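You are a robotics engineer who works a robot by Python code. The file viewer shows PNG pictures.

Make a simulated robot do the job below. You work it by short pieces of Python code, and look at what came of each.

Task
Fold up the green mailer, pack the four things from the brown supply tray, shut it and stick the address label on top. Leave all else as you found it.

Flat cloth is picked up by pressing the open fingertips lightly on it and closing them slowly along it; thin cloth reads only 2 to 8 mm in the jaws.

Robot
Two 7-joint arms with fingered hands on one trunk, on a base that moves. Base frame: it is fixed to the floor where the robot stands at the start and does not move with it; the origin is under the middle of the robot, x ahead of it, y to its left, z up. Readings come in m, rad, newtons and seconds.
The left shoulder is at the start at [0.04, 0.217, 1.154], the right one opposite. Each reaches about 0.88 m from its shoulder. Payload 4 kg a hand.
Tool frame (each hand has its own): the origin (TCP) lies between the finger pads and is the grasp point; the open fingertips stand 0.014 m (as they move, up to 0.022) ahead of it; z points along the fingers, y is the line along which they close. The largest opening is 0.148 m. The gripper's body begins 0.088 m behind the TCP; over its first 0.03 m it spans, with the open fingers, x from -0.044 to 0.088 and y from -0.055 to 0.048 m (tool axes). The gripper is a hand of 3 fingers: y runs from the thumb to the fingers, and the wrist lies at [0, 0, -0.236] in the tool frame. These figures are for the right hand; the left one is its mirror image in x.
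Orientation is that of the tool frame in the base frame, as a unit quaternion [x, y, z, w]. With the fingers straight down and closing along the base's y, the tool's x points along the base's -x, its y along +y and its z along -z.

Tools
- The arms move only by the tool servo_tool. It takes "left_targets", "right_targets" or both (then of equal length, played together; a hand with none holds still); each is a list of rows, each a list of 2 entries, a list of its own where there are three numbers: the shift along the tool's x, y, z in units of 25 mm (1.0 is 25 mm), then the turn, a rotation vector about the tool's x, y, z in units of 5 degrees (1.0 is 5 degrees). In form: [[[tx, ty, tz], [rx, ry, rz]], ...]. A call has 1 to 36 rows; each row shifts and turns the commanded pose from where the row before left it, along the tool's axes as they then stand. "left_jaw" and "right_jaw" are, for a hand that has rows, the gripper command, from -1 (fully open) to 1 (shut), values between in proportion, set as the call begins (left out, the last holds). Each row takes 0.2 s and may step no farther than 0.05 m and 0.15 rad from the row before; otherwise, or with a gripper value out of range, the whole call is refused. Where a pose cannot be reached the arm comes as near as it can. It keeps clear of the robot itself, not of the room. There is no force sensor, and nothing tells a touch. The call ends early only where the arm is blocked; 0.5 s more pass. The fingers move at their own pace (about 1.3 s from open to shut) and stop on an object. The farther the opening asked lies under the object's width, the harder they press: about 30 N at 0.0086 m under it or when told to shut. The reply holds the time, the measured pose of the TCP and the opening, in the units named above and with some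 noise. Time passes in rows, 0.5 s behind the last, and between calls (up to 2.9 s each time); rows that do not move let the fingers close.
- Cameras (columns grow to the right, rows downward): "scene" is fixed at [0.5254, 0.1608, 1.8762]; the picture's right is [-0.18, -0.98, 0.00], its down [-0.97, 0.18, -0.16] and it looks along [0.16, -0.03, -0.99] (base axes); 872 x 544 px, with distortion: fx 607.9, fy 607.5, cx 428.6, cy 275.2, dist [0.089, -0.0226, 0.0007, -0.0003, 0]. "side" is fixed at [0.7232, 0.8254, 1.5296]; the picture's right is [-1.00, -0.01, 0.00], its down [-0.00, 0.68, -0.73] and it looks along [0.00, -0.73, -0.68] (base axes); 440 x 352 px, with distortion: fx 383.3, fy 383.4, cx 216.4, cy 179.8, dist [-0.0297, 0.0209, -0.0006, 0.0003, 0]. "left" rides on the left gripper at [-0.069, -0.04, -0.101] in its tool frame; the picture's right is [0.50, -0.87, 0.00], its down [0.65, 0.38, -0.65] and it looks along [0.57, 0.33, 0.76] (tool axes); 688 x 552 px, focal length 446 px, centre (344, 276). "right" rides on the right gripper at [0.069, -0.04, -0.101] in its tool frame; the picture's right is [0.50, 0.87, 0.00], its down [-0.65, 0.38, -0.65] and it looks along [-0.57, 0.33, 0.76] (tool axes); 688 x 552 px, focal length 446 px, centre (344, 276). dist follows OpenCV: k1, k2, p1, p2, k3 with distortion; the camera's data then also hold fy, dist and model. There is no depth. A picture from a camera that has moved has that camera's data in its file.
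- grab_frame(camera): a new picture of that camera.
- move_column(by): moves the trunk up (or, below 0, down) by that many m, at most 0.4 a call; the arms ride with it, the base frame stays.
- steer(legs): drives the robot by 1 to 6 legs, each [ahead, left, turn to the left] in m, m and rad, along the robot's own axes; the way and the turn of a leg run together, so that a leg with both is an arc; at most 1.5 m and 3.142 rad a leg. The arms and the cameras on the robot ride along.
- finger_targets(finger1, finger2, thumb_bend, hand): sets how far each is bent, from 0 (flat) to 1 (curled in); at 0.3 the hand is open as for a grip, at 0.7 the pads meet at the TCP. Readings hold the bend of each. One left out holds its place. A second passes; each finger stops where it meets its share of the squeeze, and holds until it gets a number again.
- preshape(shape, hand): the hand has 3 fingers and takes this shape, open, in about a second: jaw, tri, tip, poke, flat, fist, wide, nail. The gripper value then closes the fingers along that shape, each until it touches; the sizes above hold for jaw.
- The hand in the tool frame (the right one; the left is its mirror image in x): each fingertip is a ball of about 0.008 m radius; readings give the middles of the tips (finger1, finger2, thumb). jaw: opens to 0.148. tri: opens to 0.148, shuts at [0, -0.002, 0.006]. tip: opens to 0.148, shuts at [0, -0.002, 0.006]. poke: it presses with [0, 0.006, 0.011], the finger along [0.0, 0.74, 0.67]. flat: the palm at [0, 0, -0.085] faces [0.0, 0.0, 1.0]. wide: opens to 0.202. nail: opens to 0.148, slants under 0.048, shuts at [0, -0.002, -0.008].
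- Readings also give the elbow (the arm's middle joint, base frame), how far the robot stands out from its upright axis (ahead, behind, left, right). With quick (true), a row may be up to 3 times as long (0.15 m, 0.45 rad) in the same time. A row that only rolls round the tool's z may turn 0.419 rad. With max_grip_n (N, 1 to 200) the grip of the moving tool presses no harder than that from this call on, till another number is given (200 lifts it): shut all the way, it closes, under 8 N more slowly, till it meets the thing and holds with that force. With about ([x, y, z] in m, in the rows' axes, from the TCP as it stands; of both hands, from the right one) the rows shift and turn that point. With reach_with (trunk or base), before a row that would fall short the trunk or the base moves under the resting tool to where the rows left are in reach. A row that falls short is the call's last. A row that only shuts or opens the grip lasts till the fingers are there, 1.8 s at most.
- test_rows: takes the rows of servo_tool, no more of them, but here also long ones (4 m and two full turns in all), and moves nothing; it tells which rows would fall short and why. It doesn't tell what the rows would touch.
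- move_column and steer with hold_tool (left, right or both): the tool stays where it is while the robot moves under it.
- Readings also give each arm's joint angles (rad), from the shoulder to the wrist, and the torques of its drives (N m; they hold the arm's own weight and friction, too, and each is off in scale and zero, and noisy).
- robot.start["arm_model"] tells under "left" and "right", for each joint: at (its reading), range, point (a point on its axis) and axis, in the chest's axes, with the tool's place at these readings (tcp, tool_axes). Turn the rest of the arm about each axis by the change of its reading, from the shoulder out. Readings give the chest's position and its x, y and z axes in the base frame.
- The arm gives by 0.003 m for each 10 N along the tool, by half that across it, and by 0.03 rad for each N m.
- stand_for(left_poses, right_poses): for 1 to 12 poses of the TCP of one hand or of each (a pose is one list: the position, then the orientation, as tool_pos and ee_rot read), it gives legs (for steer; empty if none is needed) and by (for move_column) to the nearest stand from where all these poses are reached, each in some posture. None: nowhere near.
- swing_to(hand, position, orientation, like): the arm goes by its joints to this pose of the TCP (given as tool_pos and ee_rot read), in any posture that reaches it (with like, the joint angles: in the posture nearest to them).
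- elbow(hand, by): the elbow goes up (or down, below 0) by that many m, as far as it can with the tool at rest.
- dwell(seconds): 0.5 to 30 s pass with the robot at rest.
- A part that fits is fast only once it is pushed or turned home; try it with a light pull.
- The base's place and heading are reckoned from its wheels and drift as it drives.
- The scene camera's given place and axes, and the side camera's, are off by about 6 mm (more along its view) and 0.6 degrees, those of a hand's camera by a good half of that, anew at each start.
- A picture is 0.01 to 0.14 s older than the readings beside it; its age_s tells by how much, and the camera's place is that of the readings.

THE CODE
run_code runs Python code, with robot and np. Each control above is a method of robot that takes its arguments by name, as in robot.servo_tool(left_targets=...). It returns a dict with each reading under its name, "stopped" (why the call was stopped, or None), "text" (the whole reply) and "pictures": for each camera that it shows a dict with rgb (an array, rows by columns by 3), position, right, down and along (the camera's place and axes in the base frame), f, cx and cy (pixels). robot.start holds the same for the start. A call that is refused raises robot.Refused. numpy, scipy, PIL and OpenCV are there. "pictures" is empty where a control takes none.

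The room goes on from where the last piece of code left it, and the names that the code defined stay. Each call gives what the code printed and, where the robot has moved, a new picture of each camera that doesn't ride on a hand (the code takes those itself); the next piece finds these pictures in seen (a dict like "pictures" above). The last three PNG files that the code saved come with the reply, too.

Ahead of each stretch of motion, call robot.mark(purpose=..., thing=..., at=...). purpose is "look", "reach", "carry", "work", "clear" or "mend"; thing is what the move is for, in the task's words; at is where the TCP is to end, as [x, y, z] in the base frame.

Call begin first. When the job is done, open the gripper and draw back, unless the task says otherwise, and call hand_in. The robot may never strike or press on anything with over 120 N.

Request:
begin()

```text
The code runs in /workdir/runs/start0.
time: 0.0
left_tool_pos: [0.4892, 0.2561, 1.0096]
left_ee_rot: [0.0, 1.0, 0.0, 0.0]
left_grip_width: 0.1479
left_shape: jaw
left_bend: [0.3, 0.3, 0.3]
left_fingertips: [[-0.0714, 0.0414, 0.0059], [0.0708, 0.0417, 0.0057], [0.0005, -0.0816, 0.0061]]
left_joint angles: [1.817, 0.827, -1.627, 1.778, -2.065, 2.035, -1.297]
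left_joint torques: [17.24, -1.12, 6.46, -0.95, 0.01, -0.12, 0.04]
left_elbow: [0.3007, 0.4643, 1.2182]
right_tool_pos: [0.4217, -0.1639, 1.0269]
right_ee_rot: [0.0, 1.0, 0.001, -0.001]
right_grip_width: 0.1481
right_shape: jaw
right_bend: [0.3, 0.3, 0.3]
right_fingertips: [[0.0711, 0.0409, 0.0063], [-0.0707, 0.0408, 0.0066], [0.0001, -0.0818, 0.0059]]
right_joint angles: [1.681, 0.679, -1.332, 2.037, -2.173, 2.265, 2.145]
right_joint torques: [15.34, -0.35, 6.77, -0.15, 0.11, 0.18, 0.04]
right_elbow: [0.3399, -0.423, 1.1962]
trunk travel left (down, up): [-0.325, 0.181]
robot x, y, heading: [-0.0005, -0.001, -0.001]
stands out: [0.585, 0.276, 0.534, 0.492]
chest position: [0.0056, 0.0009, 1.1539]
chest axes: [[1.0, 0.0, -0.0045], [0.0, 1.0, -0.0003], [0.0045, 0.0003, 1.0]]
at 0 s; pictures: scene, side
```

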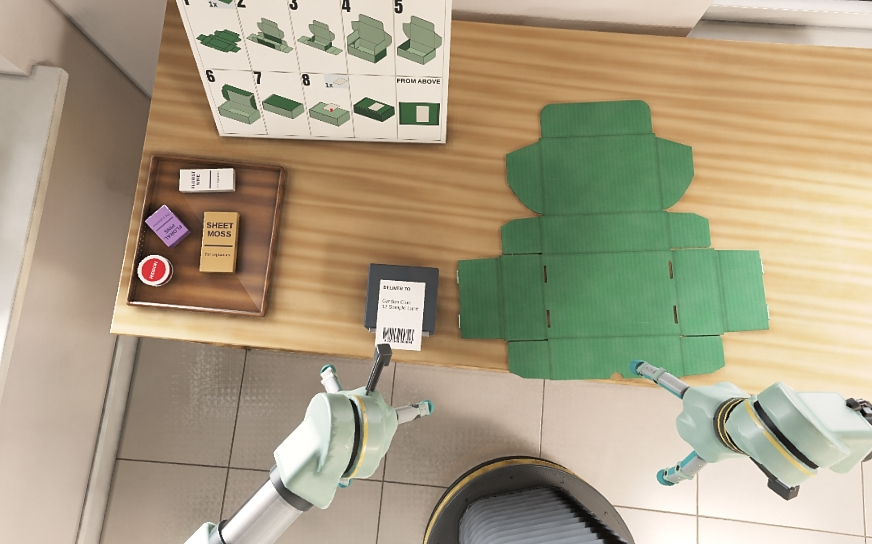

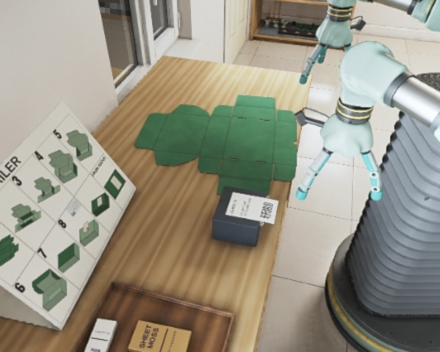

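```python
import numpy as np, cv2
from PIL import Image
S=robot.start
print(S.keys())
for k,v in S['pictures'].items():
    print(k,{a:b for a,b in v.items() if a!='rgb'})
print(S['arm_model'])
def crop(img,box,s,name):
    im=Image.fromarray(img).crop(box)
    im=im.resize((int(im.width*s),int(im.height*s)),Image.LANCZOS); im.save(name)
sc=S['pictures']['scene']['rgb']
crop(sc,(170,0,470,160),4,'a.png')
crop(sc,(440,80,790,400),3.5,'b.png')
crop(S['pictures']['side']['rgb'],(0,0,440,352),3,'c.png')
```

```text
dict_keys(['stopped', 'text', 'time', 'left_tool_pos', 'left_ee_rot', 'left_grip_width', 'left_shape', 'left_bend', 'left_fingertips', 'left_joint angles', 'left_joint torques', 'left_elbow', 'right_tool_pos', 'right_ee_rot', 'right_grip_width', 'right_shape', 'right_bend', 'right_fingertips', 'right_joint angles', 'right_joint torques', 'right_elbow', 'trunk travel left (down, up)', 'robot x, y, heading', 'stands out', 'chest position', 'chest axes', 'pictures', 'arm_model'])
scene {'position': array([0.5254, 0.1608, 1.8762]), 'right': array([-0.182 , -0.9833,  0.    ]), 'down': array([-0.9702,  0.1796, -0.1625]), 'along': array([ 0.1598, -0.0296, -0.9867]), 'f': 607.9, 'cx': 428.6, 'cy': 275.2, 'fy': 607.5, 'dist': array([ 0.089 , -0.0226,  0.0007, -0.0003,  0.    ]), 'model': 'radial', 'age_s': 0.105}
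right {'position': array([ 0.3537, -0.2047,  1.1288]), 'right': array([-5.002e-01,  8.659e-01,  3.000e-04]), 'down': array([0.6558, 0.3787, 0.6531]), 'along': array([ 0.5654,  0.3269, -0.7572]), 'f': 446.0, 'cx': 344.0, 'cy': 276.0, 'age_s': 0.049}
left {'position': array([0.56  , 0.2163, 1.1109]), 'right': array([-5.005e-01, -8.658e-01,  6.000e-04]), 'down': array([-0.6552,  0.3792,  0.6534]), 'along': array([-0.5659,  0.3266, -0.757 ]), 'f': 446.0, 'cx': 344.0, 'cy': 276.0, 'age_s': 0.037}
side {'position': array([0.7232, 0.8254, 1.5296]), 'right': array([-1.    , -0.0064,  0.    ]), 'down': array([-0.0043,  0.6785, -0.7346]), 'along': array([ 0.0047, -0.7346, -0.6785]), 'f': 383.3, 'cx': 216.4, 'cy': 179.8, 'fy': 383.4, 'dist': array([-0.0297,  0.0209, -0.0006,  0.0003,  0.    ]), 'model': 'radial', 'age_s': 0.057}
{'left': {'at': [1.81619, 0.82711, -1.6263, 1.77936, -2.0656, 2.0347, -1.29591], 'range': [[-1.15192, 2.96706], [-0.40143, 2.56563], [-2.56563, 2.56563], [0.03491, 2.51327], [-2.86234, 2.86234], [-2.86234, 2.86234], [-3.00197, 3.00197]], 'point': [[0.0348, 0.146, 0.001], [0.0348, 0.2162, 0.0011], [0.1066, 0.2968, 0.0194], [0.2962, 0.4647, 0.0661], [0.371, 0.4098, 0.0799], [0.4795, 0.2561, 0.0969], [0.4799, 0.256, 0.0419]], 'axis': [[0.0, -1.0, -0.0003], [-0.2473, -0.0003, 0.9689], [-0.656, -0.7359, -0.1677], [0.2074, 0.0379, -0.9775], [-0.5742, 0.8137, -0.0903], [0.2311, 0.8335, 0.5019], [-0.0083, 0.0002, 1.0]], 'slides': [False, False, False, False, False, False, False], 'tcp': [0.4814, 0.256, -0.1387], 'tool_axes': [[-1.0, 0.0003, -0.0083], [0.0003, 1.0, -0.0002], [0.0083, -0.0002, -1.0]]}, 'right': {'at': [1.6804, 0.67928, -1.33256, 2.03732, -2.17346, 2.26596, 2.14536], 'range': [[-1.15192, 2.96706], [-0.40143, 2.56563], [-2.56563, 2.56563], [0.03491, 2.51327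], [-2.86234, 2.86234], [-2.86234, 2.86234], [-3.00197, 3.00197]], 'point': [[0.0348, -0.1468, 0.0009], [0.0348, -0.2169, 0.0009], [0.1195, -0.2858, 0.0106], [0.3345, -0.4237, 0.0424], [0.3782, -0.3452, 0.0695], [0.4103, -0.1643, 0.1133], [0.4107, -0.1643, 0.0583]], 'axis': [[0.0, -1.0, -0.0003], [0.114, 0.0003, -0.9935], [0.7729, -0.6283, 0.0885], [-0.2581, -0.1839, 0.9485], [0.17, 0.9577, 0.232], [-0.4668, 0.7271, -0.5035], [0.0079, 0.0006, -1.0]], 'slides': [False, False, False, False, False, False, False], 'tcp': [0.4122, -0.1642, -0.1224], 'tool_axes': [[-1.0, -0.0003, -0.0079], [-0.0003, 1.0, 0.0005], [0.0079, 0.0006, -1.0]]}}
at 0 s; pictures: a.png, b.png, c.png
```

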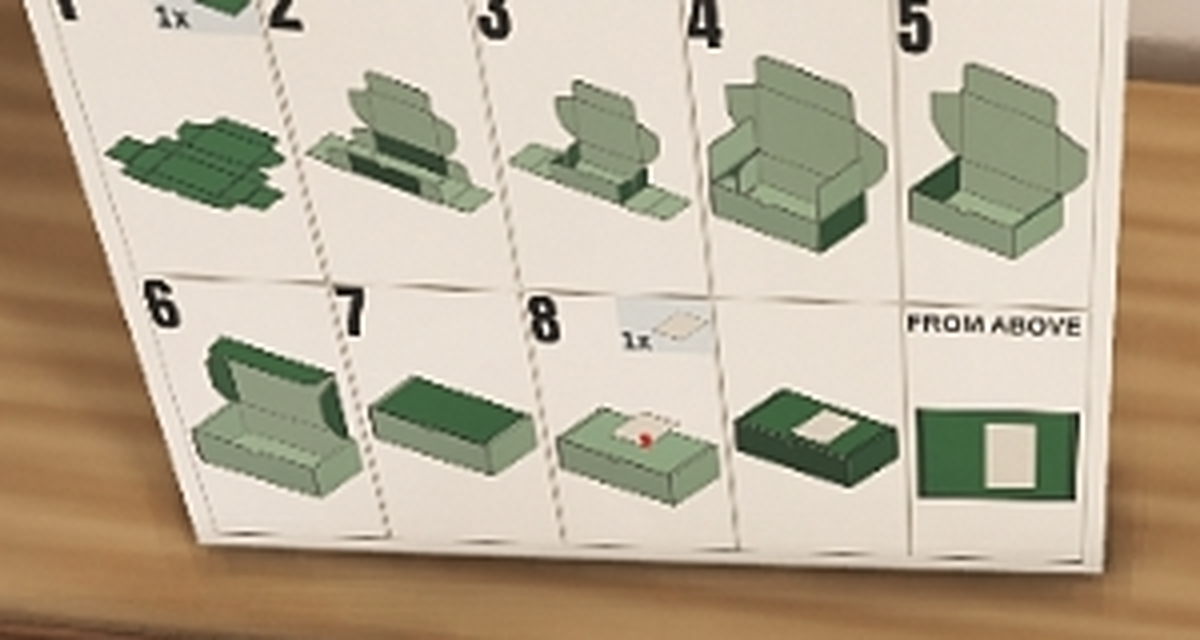

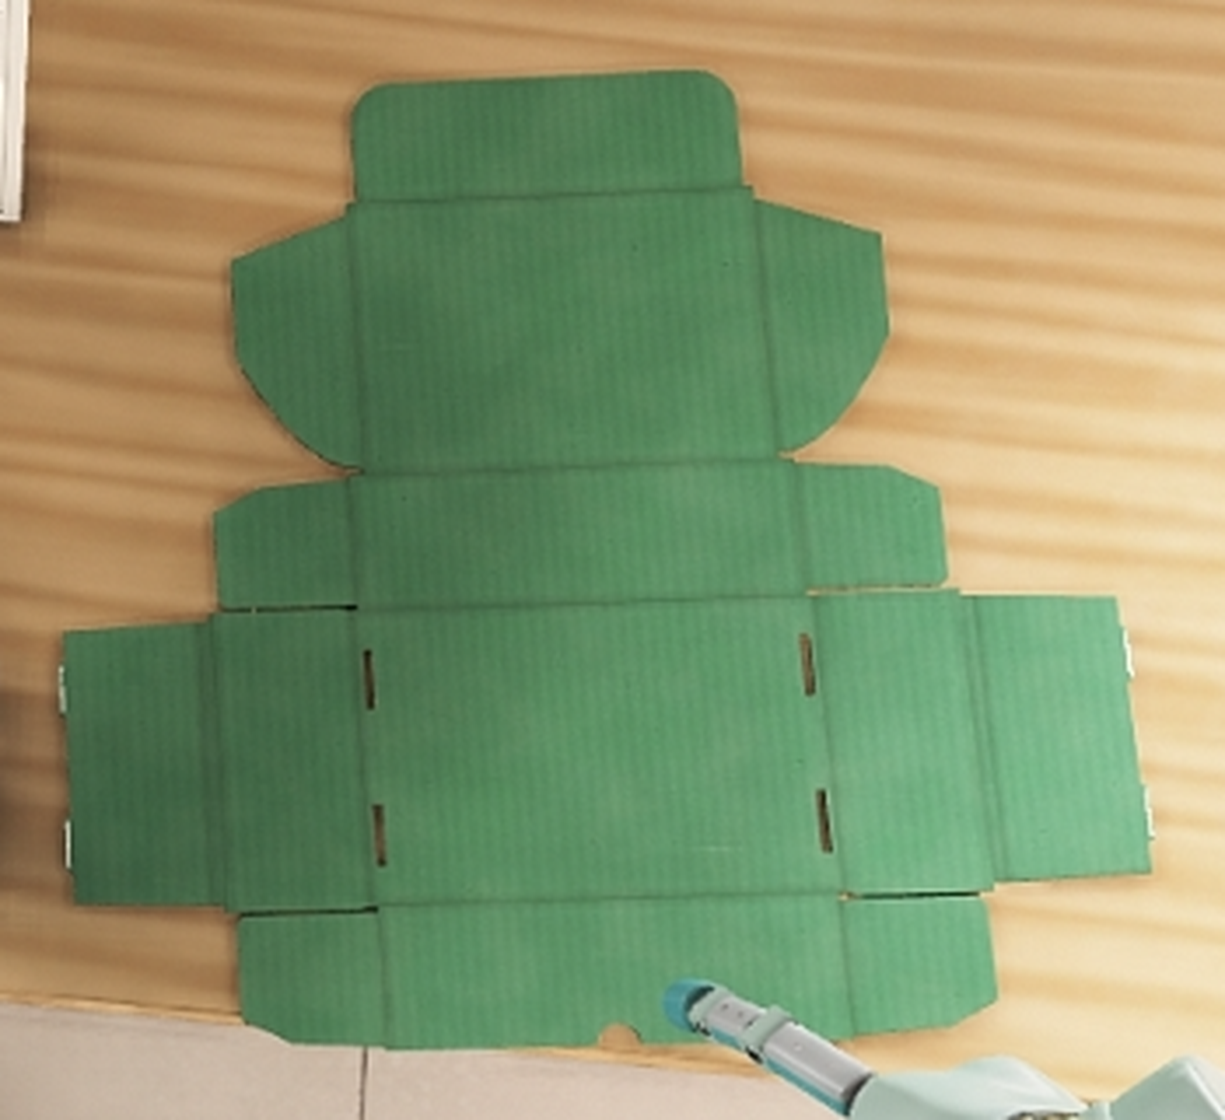

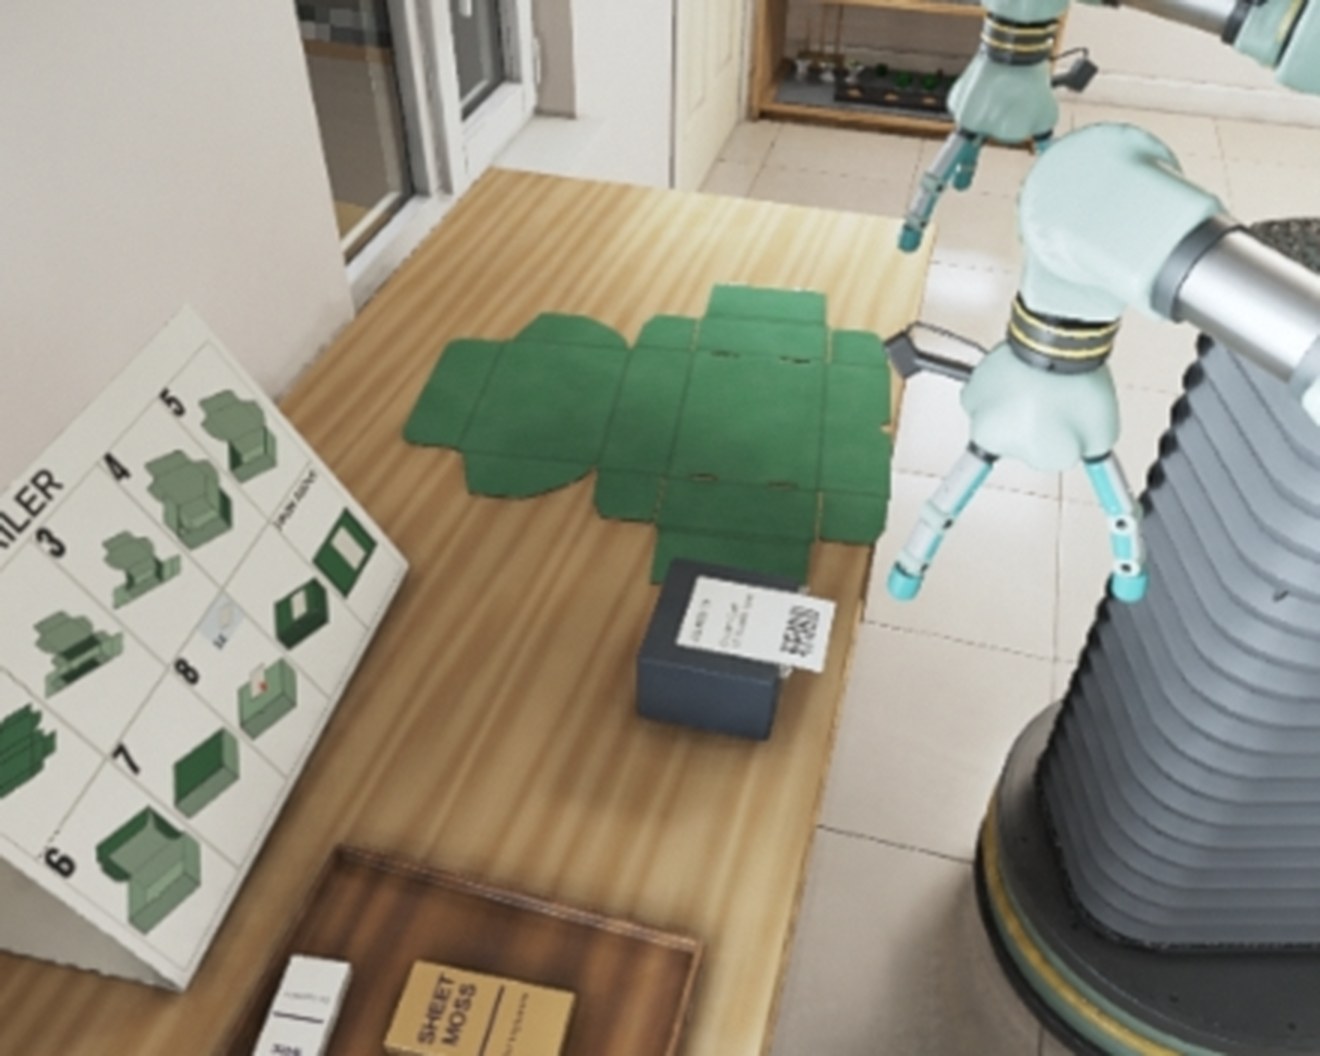

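```python
Image.fromarray(S['pictures']['left']['rgb']).save('a.png')
Image.fromarray(S['pictures']['right']['rgb']).save('b.png')
crop(sc,(110,140,460,370),3.5,'c.png')
```

```text
at 0 s; pictures: a.png, b.png, c.png
```

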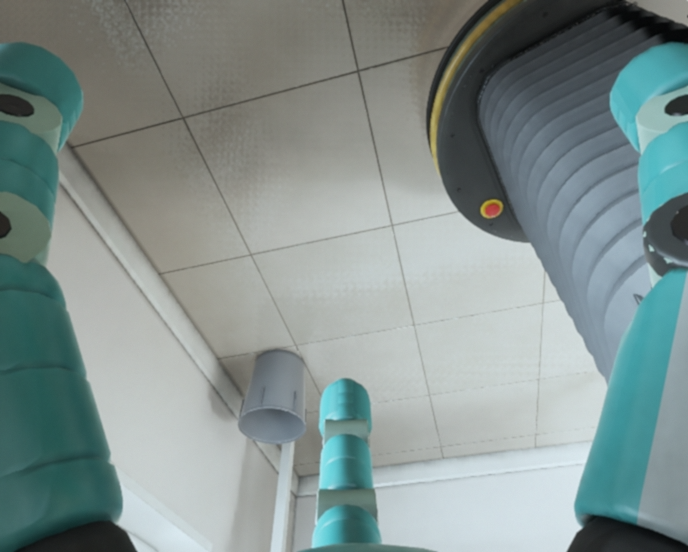

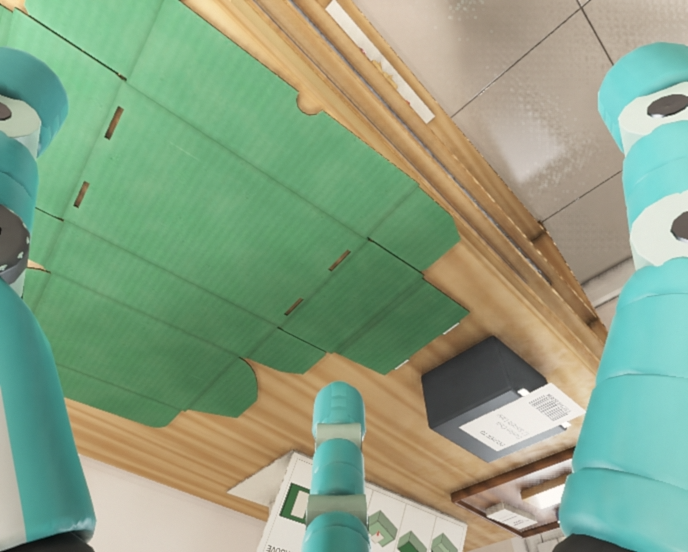

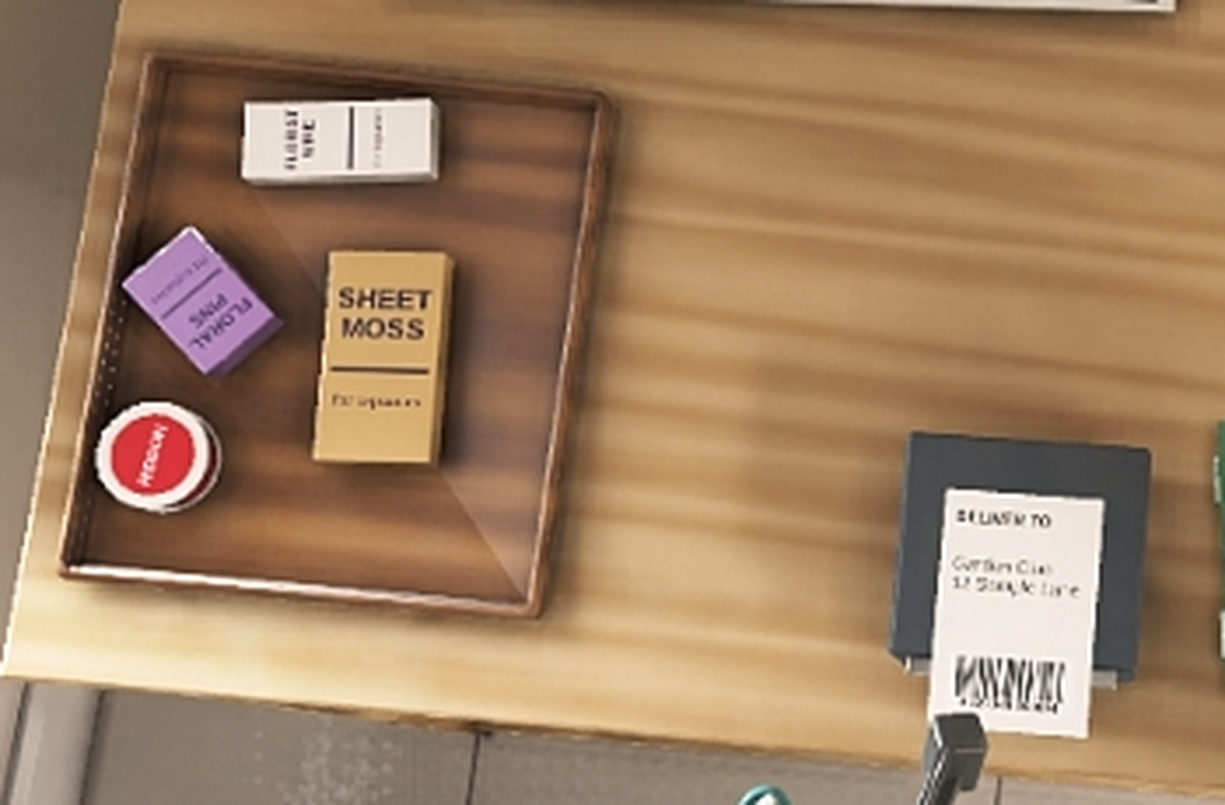

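```python
from scipy.spatial.transform import Rotation as Rot
def camR(c): return np.array([c['right'],c['down'],c['along']],float)
def Kd(c):
    K=np.array([[c['f'],0,c['cx']],[0,c.get('fy',c['f']),c['cy']],[0,0,1.]])
    return K,np.array(c.get('dist',np.zeros(5)),float)
def ray(c,uv):
    K,d=Kd(c)
    p=cv2.undistortPoints(np.array([[uv]],float),K,d)[0,0]
    v=camR(c).T@np.array([p[0],p[1],1.]); return np.array(c['position'],float),v/np.linalg.norm(v)
def onz(c,uv,z):
    o,v=ray(c,uv); return o+v*(z-o[2])/v[2]
def proj(c,P):
    K,d=Kd(c); P=np.atleast_2d(np.array(P,float))
    Q=(P-np.array(c['position']))@camR(c).T
    return cv2.projectPoints(Q,np.zeros(3),np.zeros(3),K,d)[0][:,0]
def tri(obs):
    A=np.zeros((3,3));b=np.zeros(3)
    for c,uv in obs:
        o,v=ray(c,uv);M=np.eye(3)-np.outer(v,v);A+=M;b+=M@o
    P=np.linalg.solve(A,b)
    return P,[np.round(proj(c,P)[0]-uv,1) for c,uv in obs]
P0=S['pictures']
def zoom(img,box,s,name,grid=10):
    im=Image.fromarray(img).crop(box)
    im=np.array(im.resize((int(im.width*s),int(im.height*s)),Image.BICUBIC))
    if grid:
        for x in range((box[0]//grid+1)*grid,box[2],grid):
            X=int((x-box[0]+.5)*s); cv2.line(im,(X,0),(X,8),(255,0,0),1)
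            if x%(grid*2)==0: cv2.putText(im,str(x),(X-12,20),0,0.4,(255,0,0),1)
        for y in range((box[1]//grid+1)*grid,box[3],grid):
            Y=int((y-box[1]+.5)*s); cv2.line(im,(0,Y),(8,Y),(255,0,0),1)
            if y%(grid*2)==0: cv2.putText(im,str(y),(10,Y+4),0,0.4,(255,0,0),1)
    Image.fromarray(im).save(name)
zoom(P0['side']['rgb'],(120,80,320,260),6,'a.png')
zoom(P0['right']['rgb'],(0,0,500,440),2.5,'b.png')
def fromcrop(x,y,box,s): return (box[0]+(x+.5)/s-.5, box[1]+(y+.5)/s-.5)
B=(440,80)
sl={'LB':(369,679),'LF':(380,835),'RB':(808,664),'RF':(825,820)}
sd={'LB':(701/3,476/3),'LF':(783/3,485/3),'RB':(725/3,355/3),'RF':(795/3,362/3)}
rt={'LB':(294,306),'LF':(339,260),'RB':(81,194),'RF':(114,122)}
for k in sl:
    a=fromcrop(*sl[k],B,3.5)
    print(k,tri([(P0['scene'],a),(P0['side'],sd[k])]),tri([(P0['scene'],a),(P0['right'],rt[k])]),tri([(P0['scene'],a),(P0['side'],sd[k]),(P0['right'],rt[k])]))
```

```text
LB (array([ 0.67175328, -0.08282249,  0.77788457]), [array([ 0. , -2.4]), array([1.4, 0.4])]) (array([ 0.66752967, -0.08150715,  0.79007537]), [array([ 1.1, -1.1]), array([ 2.6, -0.6])]) (array([ 0.67265885, -0.080835  ,  0.78270183]), [array([-0.6, -3.1]), array([ 1.2, -0.4]), array([ 1.6, -2.3])])
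LF (array([ 0.58983298, -0.07094404,  0.77680391]), [array([ 0.1, -1.8]), array([1. , 0.2])]) (array([ 0.58860355, -0.0703371 ,  0.78957273]), [array([ 1.3, -1.7]), array([ 3.7, -1.1])]) (array([ 0.59180675, -0.06925806,  0.78193335]), [array([-0.5, -2.9]), array([ 0.5, -0.7]), array([ 3.1, -3.3])])
RB (array([ 0.63817612, -0.30644008,  0.77644378]), [array([ 0. , -2.1]), array([1.1, 0.3])]) (array([ 0.63271551, -0.29872942,  0.79679889]), [array([ 1. , -0.4]), array([2.4, 0.1])]) (array([ 0.63951314, -0.30245039,  0.78347579]), [array([-0.8, -3.2]), array([ 0.8, -0.8]), array([ 3.3, -3.7])])
RF (array([ 0.55756428, -0.2953874 ,  0.77478747]), [array([ 0., -2.]), array([1. , 0.2])]) (array([ 0.55406735, -0.28719651,  0.79734736]), [array([ 1.1, -0.5]), array([2.9, 0.2])]) (array([ 0.55965414, -0.29151117,  0.78149567]), [array([-0.9, -3.1]), array([ 0.7, -0.8]), array([ 3.5, -4.3])])
at 0 s; pictures: a.png, b.png
```

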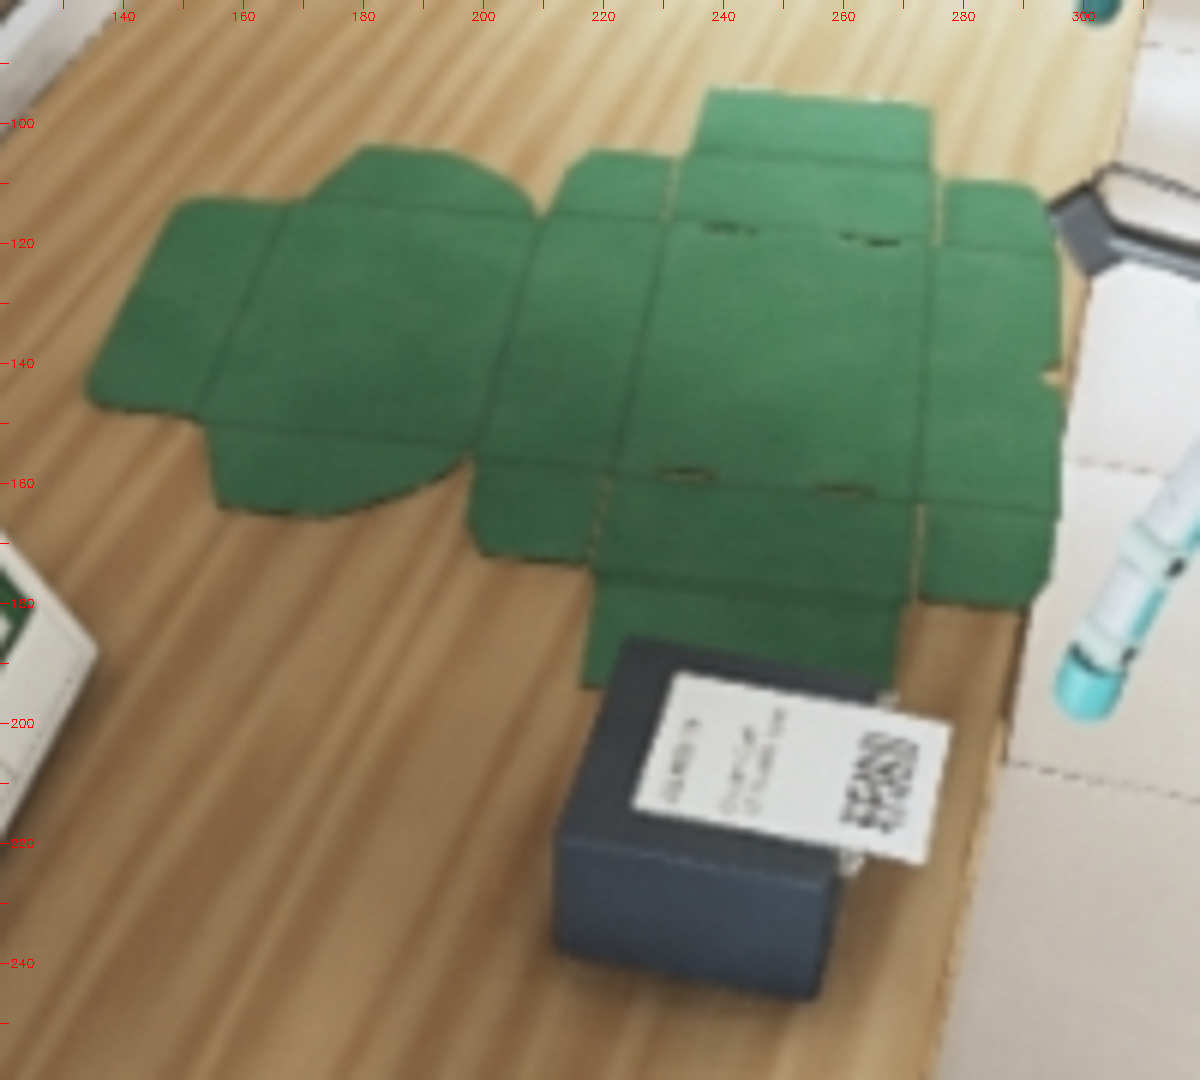

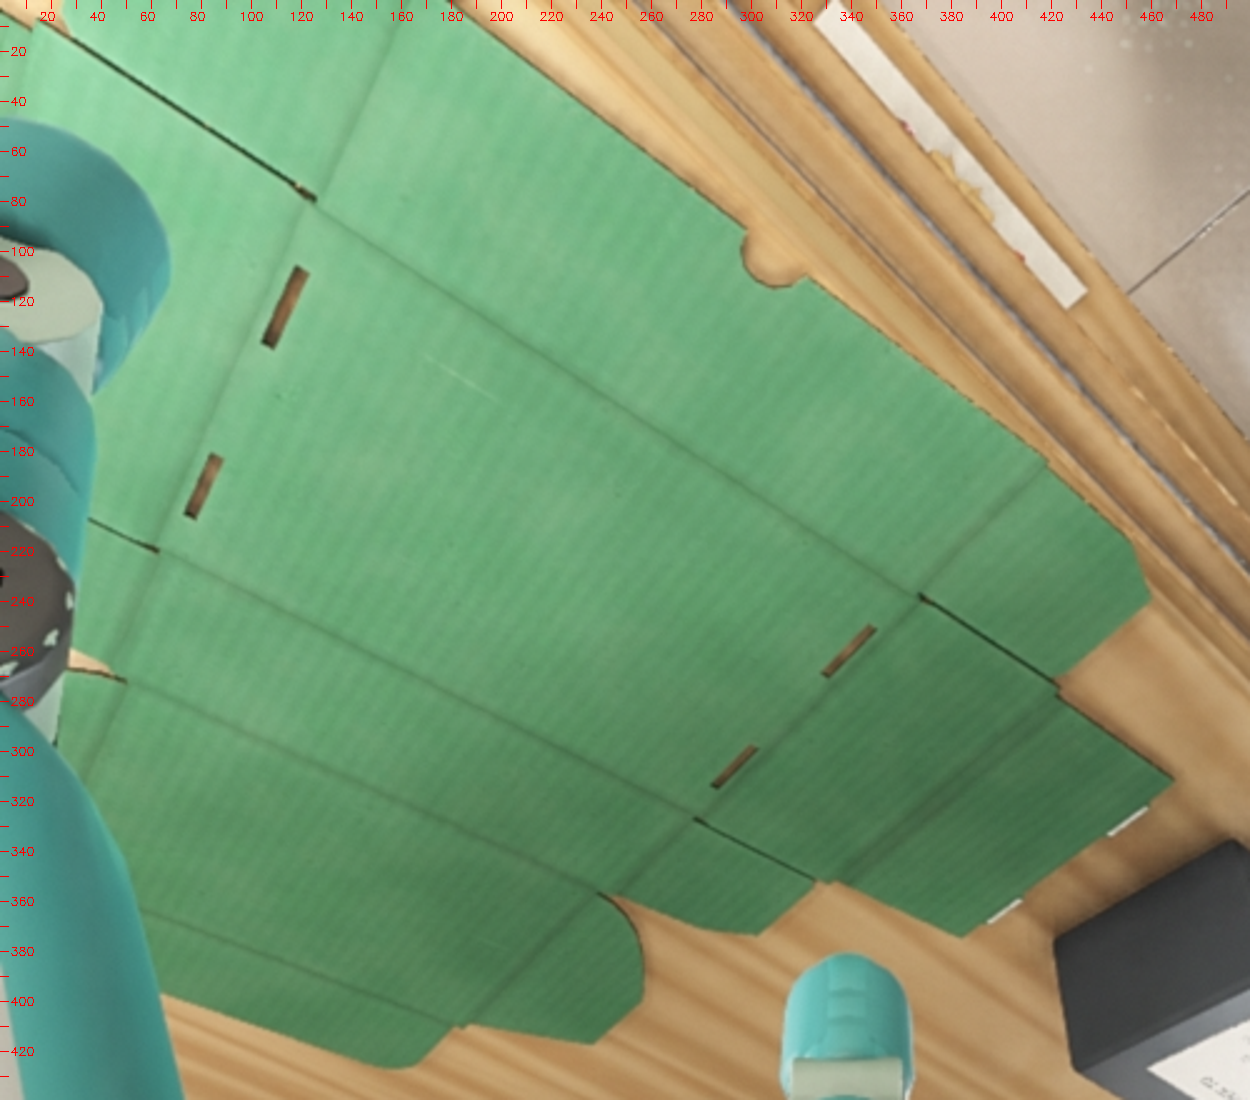

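```python
def tips(r,h):
    R=Rot.from_quat(r[h+'_ee_rot']).as_matrix()
    return np.array(r[h+'_tool_pos'])+np.array(r[h+'_fingertips'])@R.T
def mark_pts(img,pts,col=(255,0,0)):
    img=img.copy()
    return img
def zoomm(c,box,s,name,pts=None,grid=10,lines=None,img=None):
    zoom(c['rgb'] if img is None else img,box,s,name,grid)
    im=np.array(Image.open(name))
    f=lambda p:(int(round((p[0]-box[0]+.5)*s-.5)),int(round((p[1]-box[1]+.5)*s-.5)))
    if pts is not None:
        for p in proj(c,pts): cv2.drawMarker(im,f(p),(255,0,255),cv2.MARKER_CROSS,9,1)
    if lines is not None:
        for L in lines:
            q=proj(c,L)
            for a,b in zip(q[:-1],q[1:]): cv2.line(im,f(a),f(b),(255,255,0),1,cv2.LINE_AA)
    Image.fromarray(im).save(name)
T=np.vstack([tips(S,'left'),tips(S,'right')]);print(T)
print(proj(P0['scene'],T),proj(P0['side'],T))
zoomm(P0['scene'],(300,340,720,500),3.5,'a.png',T)
zoomm(P0['side'],(280,30,400,220),6,'b.png',T)
zoomm(P0['right'],(0,0,688,552),1.6,'c.png',T[3:],grid=20)
```

```text
[[ 0.5606      0.2975      1.0037    ]
 [ 0.4184      0.2978      1.0039    ]
 [ 0.4887      0.1745      1.0035    ]
 [ 0.35058762 -0.12298762  1.02082402]
 [ 0.49238674 -0.12308674  1.02024023]
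 [ 0.42158804 -0.24568804  1.02083662]]
[[328.86548401 368.76521137]
 [344.21055807 472.91301995]
 [423.74168219 403.59235283]
 [662.40746049 468.98207905]
 [635.40603694 362.33794822]
 [738.88312498 398.83594262]] [[301.81472494 194.63514769]
 [374.75097085 194.92693925]
 [325.86168368 154.9386541 ]
 [355.3348314   81.36971547]
 [303.37027742  81.22849579]
 [320.58573162  60.9646616 ]]
at 0 s; pictures: a.png, b.png, c.png
```

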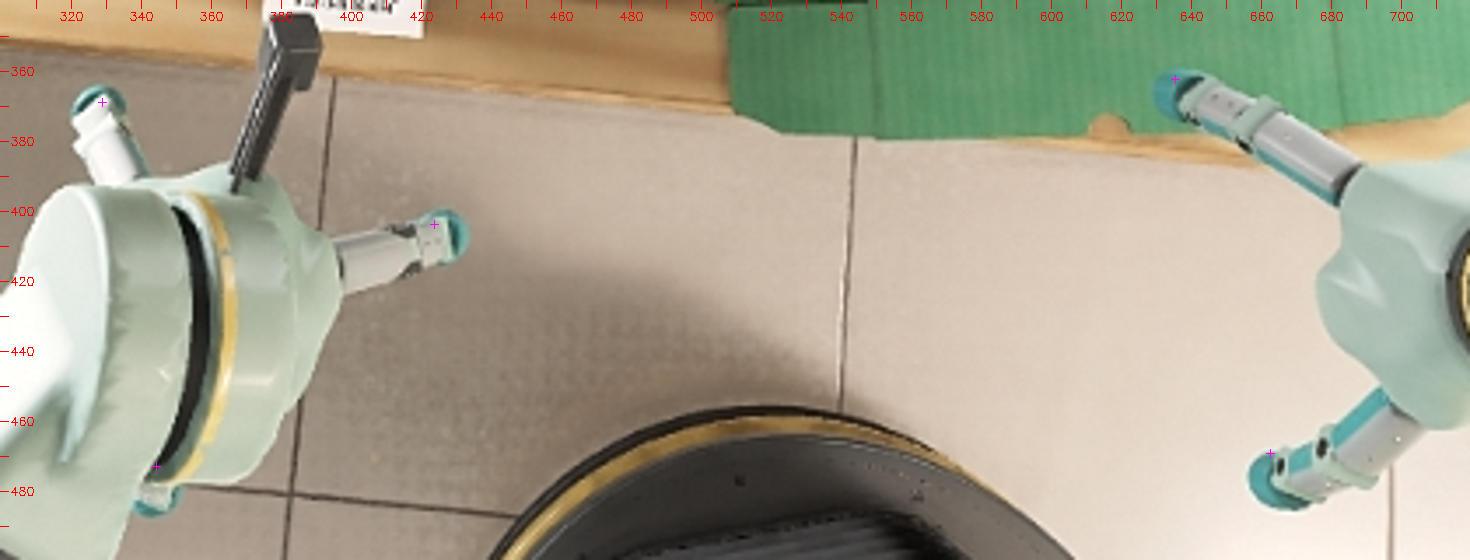

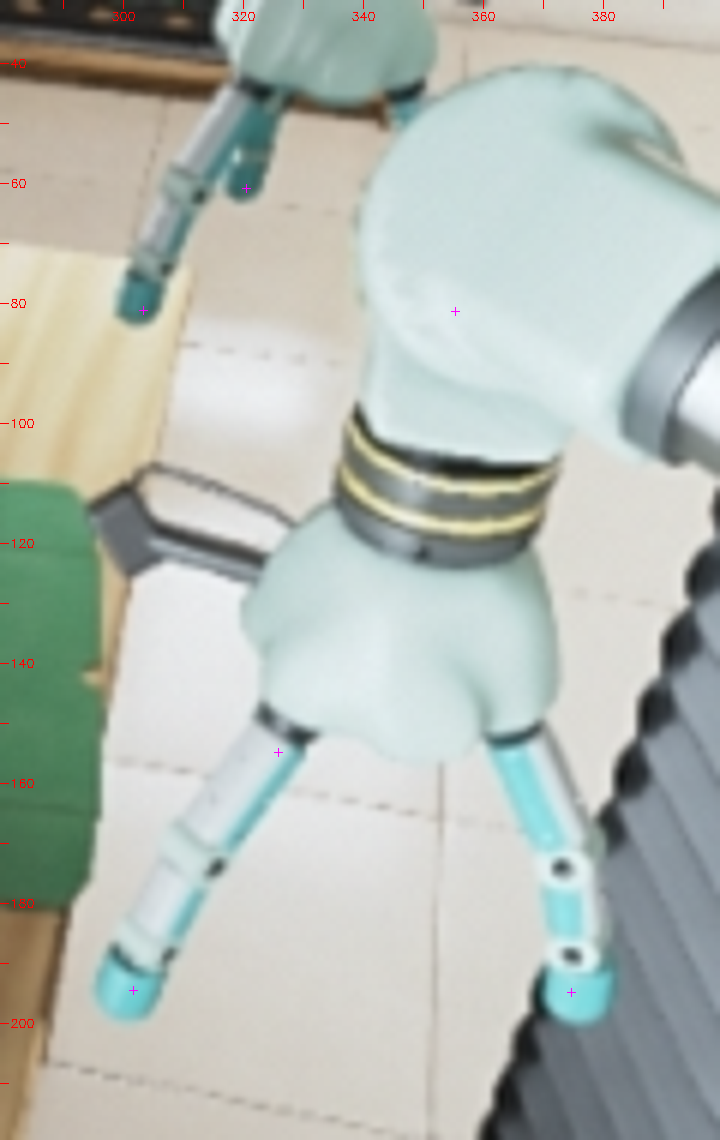

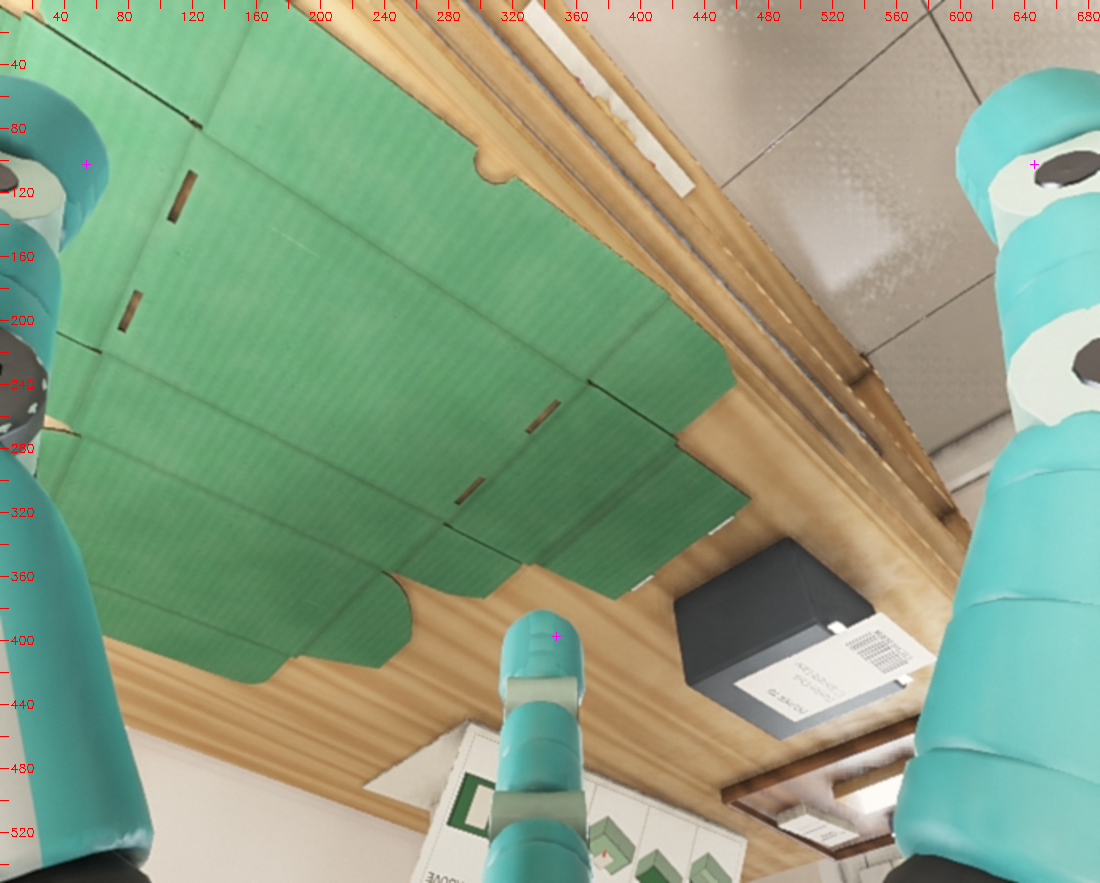

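```python
from scipy.optimize import least_squares
fs=lambda x,y:fromcrop(x,y,(440,80),3.5)
fd=lambda x,y:fromcrop(x,y,(120,80),6)
fr=lambda x,y:fromcrop(x,y,(0,0),2.5)
F={
'sLB':dict(scene=fs(369,679),side=fd(686,473),right=fr(735,767)),
'sLF':dict(scene=fs(380,835),side=fd(845,491),right=fr(849,651)),
'sRB':dict(scene=fs(808,664),side=fd(730,229),right=fr(204,486)),
'sRF':dict(scene=fs(825,820),side=fd(870,240),right=fr(285,307)),
'iLB':dict(scene=fs(64,632),side=fd(582,687),right=fr(963,936)),
'iLF':dict(scene=fs(76,904),right=fr(1173,779)),
'iRB':dict(scene=fs(1116,597),side=fd(707,90)),
'iRF':dict(scene=fs(1152,873),side=fd(932,106)),
'wL':dict(scene=fs(231,261),side=fd(218,508),right=fr(594,1044)),
'wR':dict(scene=fs(882,234),side=fd(364,146)),
'cLF':dict(scene=fs(379,908),right=fr(920,595),side=fd(920,503)),
'cLB':dict(scene=fs(357,607),right=fr(694,819),side=fd(615,470)),
'cRF':dict(scene=fs(845,897),right=fr(316,200)),
'cRB':dict(scene=fs(808,595),right=fr(159,551)),
'eLF':dict(scene=fs(246,1025),right=fr(1151,598),side=fd(1032,606)),
'lidL':dict(scene=fs(347,204),right=fr(462,1028),side=fd(205,423)),
}
# off-plane features
G={
'labTL':dict(scene=fromcrop(947,489,(110,140),3.5),side=fd(632,808),right=fromcrop(797,722,(0,0),1.6)),
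'labTR':dict(scene=fromcrop(1105,500,(110,140),3.5),side=fd(678,672),right=fromcrop(733,683,(0,0),1.6)),
'labBR':dict(scene=fromcrop(1088,738,(110,140),3.5),side=fd(952,723),right=fromcrop(877,613,(0,0),1.6)),
}
def vis_tips(r,h):
    R=Rot.from_quat(r[h+'_ee_rot']).as_matrix(); t=np.array(r[h+'_fingertips']).copy()
    for i in range(3):
        d=t[i,:2]/np.linalg.norm(t[i,:2]); t[i,:2]+=0.0025*d
    return np.array(r[h+'_tool_pos'])+t@R.T
VT=np.vstack([vis_tips(S,'left'),vis_tips(S,'right')])
known=[('scene',VT[0],(327.5,371.5)),('scene',VT[1],(343.5,479.5)),('scene',VT[2],(426,407)),('scene',VT[3],(663.5,477)),('scene',VT[4],(636.5,367)),
('side',VT[0],(300.6,194.3)),('side',VT[1],(375.8,194.5)),('side',VT[4],(302.5,80)),('side',VT[5],(320.2,59.7))]
names=['scene','side','right']
def adj(c,p):
    c=dict(c); R=camR(c); R2=R@Rot.from_rotvec(p[3:]).as_matrix().T
    c['right'],c['down'],c['along']=R2; c['position']=np.array(c['position'])+p[:3]; return c
def unpack(x):
    C={n:adj(P0[n],x[6*i:6*i+6]) for i,n in enumerate(names)}
    z=x[18]; pts={k:np.r_[x[19+2*i:21+2*i],z] for i,k in enumerate(F)}
    o=19+2*len(F)
    pts.update({k:x[o+3*i:o+3*i+3] for i,k in enumerate(G)})
    return C,z,pts
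def res(x):
    C,z,pts=unpack(x); r=[]
    for k,d in {**F,**G}.items():
        for n,uv in d.items(): r+=list((proj(C[n],pts[k])[0]-uv)/0.6)
    for n,P,uv in known: r+=list((proj(C[n],P)[0]-uv)/0.9)
    for i,n in enumerate(names):
        s=1 if n!='right' else .55
        r+=list(x[6*i:6*i+3]/(0.005*s))+list(x[6*i+3:6*i+6]/(0.007*s))
    return np.array(r)
x0=np.r_[np.zeros(18),0.78,np.concatenate([onz(P0['scene'],d['scene'],0.78)[:2] for d in F.values()]),np.concatenate([onz(P0['scene'],d['scene'],0.86) for d in G.values()])]
sol=least_squares(res,x0,x_scale=0.01)
C,zt,pts=unpack(sol.x)
np.set_printoptions(precision=4,suppress=True,linewidth=160)
print(sol.x[:18].reshape(3,6),zt,np.sqrt(np.mean(sol.fun**2)))
cov=np.linalg.inv(sol.jac.T@sol.jac);print(np.sqrt(np.diag(cov))[18:22])
for k in pts: print(k,pts[k])
CAL={n:sol.x[6*i:6*i+6] for i,n in enumerate(names)}
```

```text
[[ 0.0035  0.0015 -0.0028 -0.0017 -0.003   0.005 ]
 [-0.002  -0.0003 -0.0001  0.0011 -0.0035 -0.0009]
 [-0.0007 -0.0003 -0.0031  0.002   0.004  -0.0003]] 0.7790589926727998 0.5530458330565367
[0.0021 0.0013 0.0014 0.0011]
sLB [ 0.675  -0.0807  0.7791]
sLF [ 0.5944 -0.0694  0.7791]
sRB [ 0.6428 -0.3037  0.7791]
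sRF [ 0.5623 -0.2924  0.7791]
iLB [0.7267 0.0715 0.7791]
iLF [0.5864 0.0903 0.7791]
iRB [ 0.6501 -0.4633  0.7791]
iRF [ 0.5099 -0.4428  0.7791]
wL [ 0.9111 -0.0545  0.7791]
wR [ 0.8625 -0.3957  0.7791]
cLF [ 0.5573 -0.0597  0.7791]
cLB [ 0.7135 -0.0826  0.7791]
cRF [ 0.524  -0.2914  0.7791]
cRB [ 0.6793 -0.3133  0.7791]
eLF [0.5135 0.0178 0.7791]
lidL [ 0.9306 -0.1232  0.7791]
labTL [0.7047 0.2143 0.8538]
labTR [0.6863 0.1383 0.853 ]
labBR [0.576  0.1659 0.8522]
at 0 s; pictures: none, as the robot has not moved
```

```python
def cam(c,n):
    if n in('scene','side'): return adj(c,CAL[n])
    return c
ctr=np.mean([pts[k] for k in('sLB','sLF','sRB','sRF')],0)
d=(pts['iLB']+pts['iLF']-pts['iRB']-pts['iRF']);yaw=np.arctan2(-d[0],d[1]);print(ctr,np.degrees(yaw))
def frame(c,yaw):
    return np.array(c),Rot.from_euler('z',yaw).as_matrix()
BO,BR=frame(ctr,yaw)
def rect(c,O,R,ur,vr,z,res,name,grid=0.02):
    us=np.arange(ur[1],ur[0],-res);vs=np.arange(vr[1],vr[0],-res)
    U,V=np.meshgrid(us,vs,indexing='ij')
    P=O+np.stack([U,V,np.zeros_like(U)+z],-1).reshape(-1,3)@R.T
    q=proj(c,P).reshape(U.shape+(2,)).astype(np.float32)
    im=cv2.remap(c['rgb'],q[...,0],q[...,1],cv2.INTER_CUBIC)
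    for u in np.arange(np.ceil(ur[0]/grid)*grid,ur[1],grid):
        Y=int(round((ur[1]-u)/res));cv2.line(im,(0,Y),(10,Y),(255,0,0),1);cv2.putText(im,'%d'%round(u*1000),(12,Y+4),0,0.4,(255,0,0),1)
    for v in np.arange(np.ceil(vr[0]/grid)*grid,vr[1],grid):
        X=int(round((vr[1]-v)/res));cv2.line(im,(X,0),(X,10),(255,0,0),1);cv2.putText(im,'%d'%round(v*1000),(X-12,22),0,0.35,(255,0,0),1)
    if name: Image.fromarray(im).save(name)
    return im
im=rect(C['scene'],BO,BR,(-0.2,0.42),(-0.32,0.32),0,0.0005,'a.png')
im=rect(C['right'],BO,BR,(-0.2,0.42),(-0.32,0.32),0,0.0005,'b.png')
for k in pts: print(k,BR.T@(pts[k]-BO))
```

```text
[ 0.6186 -0.1866  0.7791] -8.158689236220129
sLB [0.0408 0.1128 0.    ]
sLF [-0.0406  0.1126  0.    ]
sRB [ 0.0406 -0.1125  0.    ]
sRF [-0.0407 -0.1128  0.    ]
iLB [0.0704 0.2708 0.    ]
iLF [-0.0712  0.2695  0.    ]
iRB [ 0.0704 -0.2695  0.    ]
iRF [-0.0712 -0.2691  0.    ]
wL [0.2708 0.1722 0.    ]
wR [ 0.2711 -0.1724  0.    ]
cLF [-0.0787  0.1168  0.    ]
cLB [0.0792 0.1164 0.    ]
cRF [-0.0788 -0.1172  0.    ]
cRB [ 0.0781 -0.1168  0.    ]
eLF [-0.133   0.1873  0.    ]
lidL [0.2999 0.107  0.    ]
labTL [0.0284 0.4091 0.0748]
labTR [0.0209 0.3312 0.0739]
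labBR [-0.0922  0.3429  0.0731]
at 0 s; pictures: a.png, b.png
```

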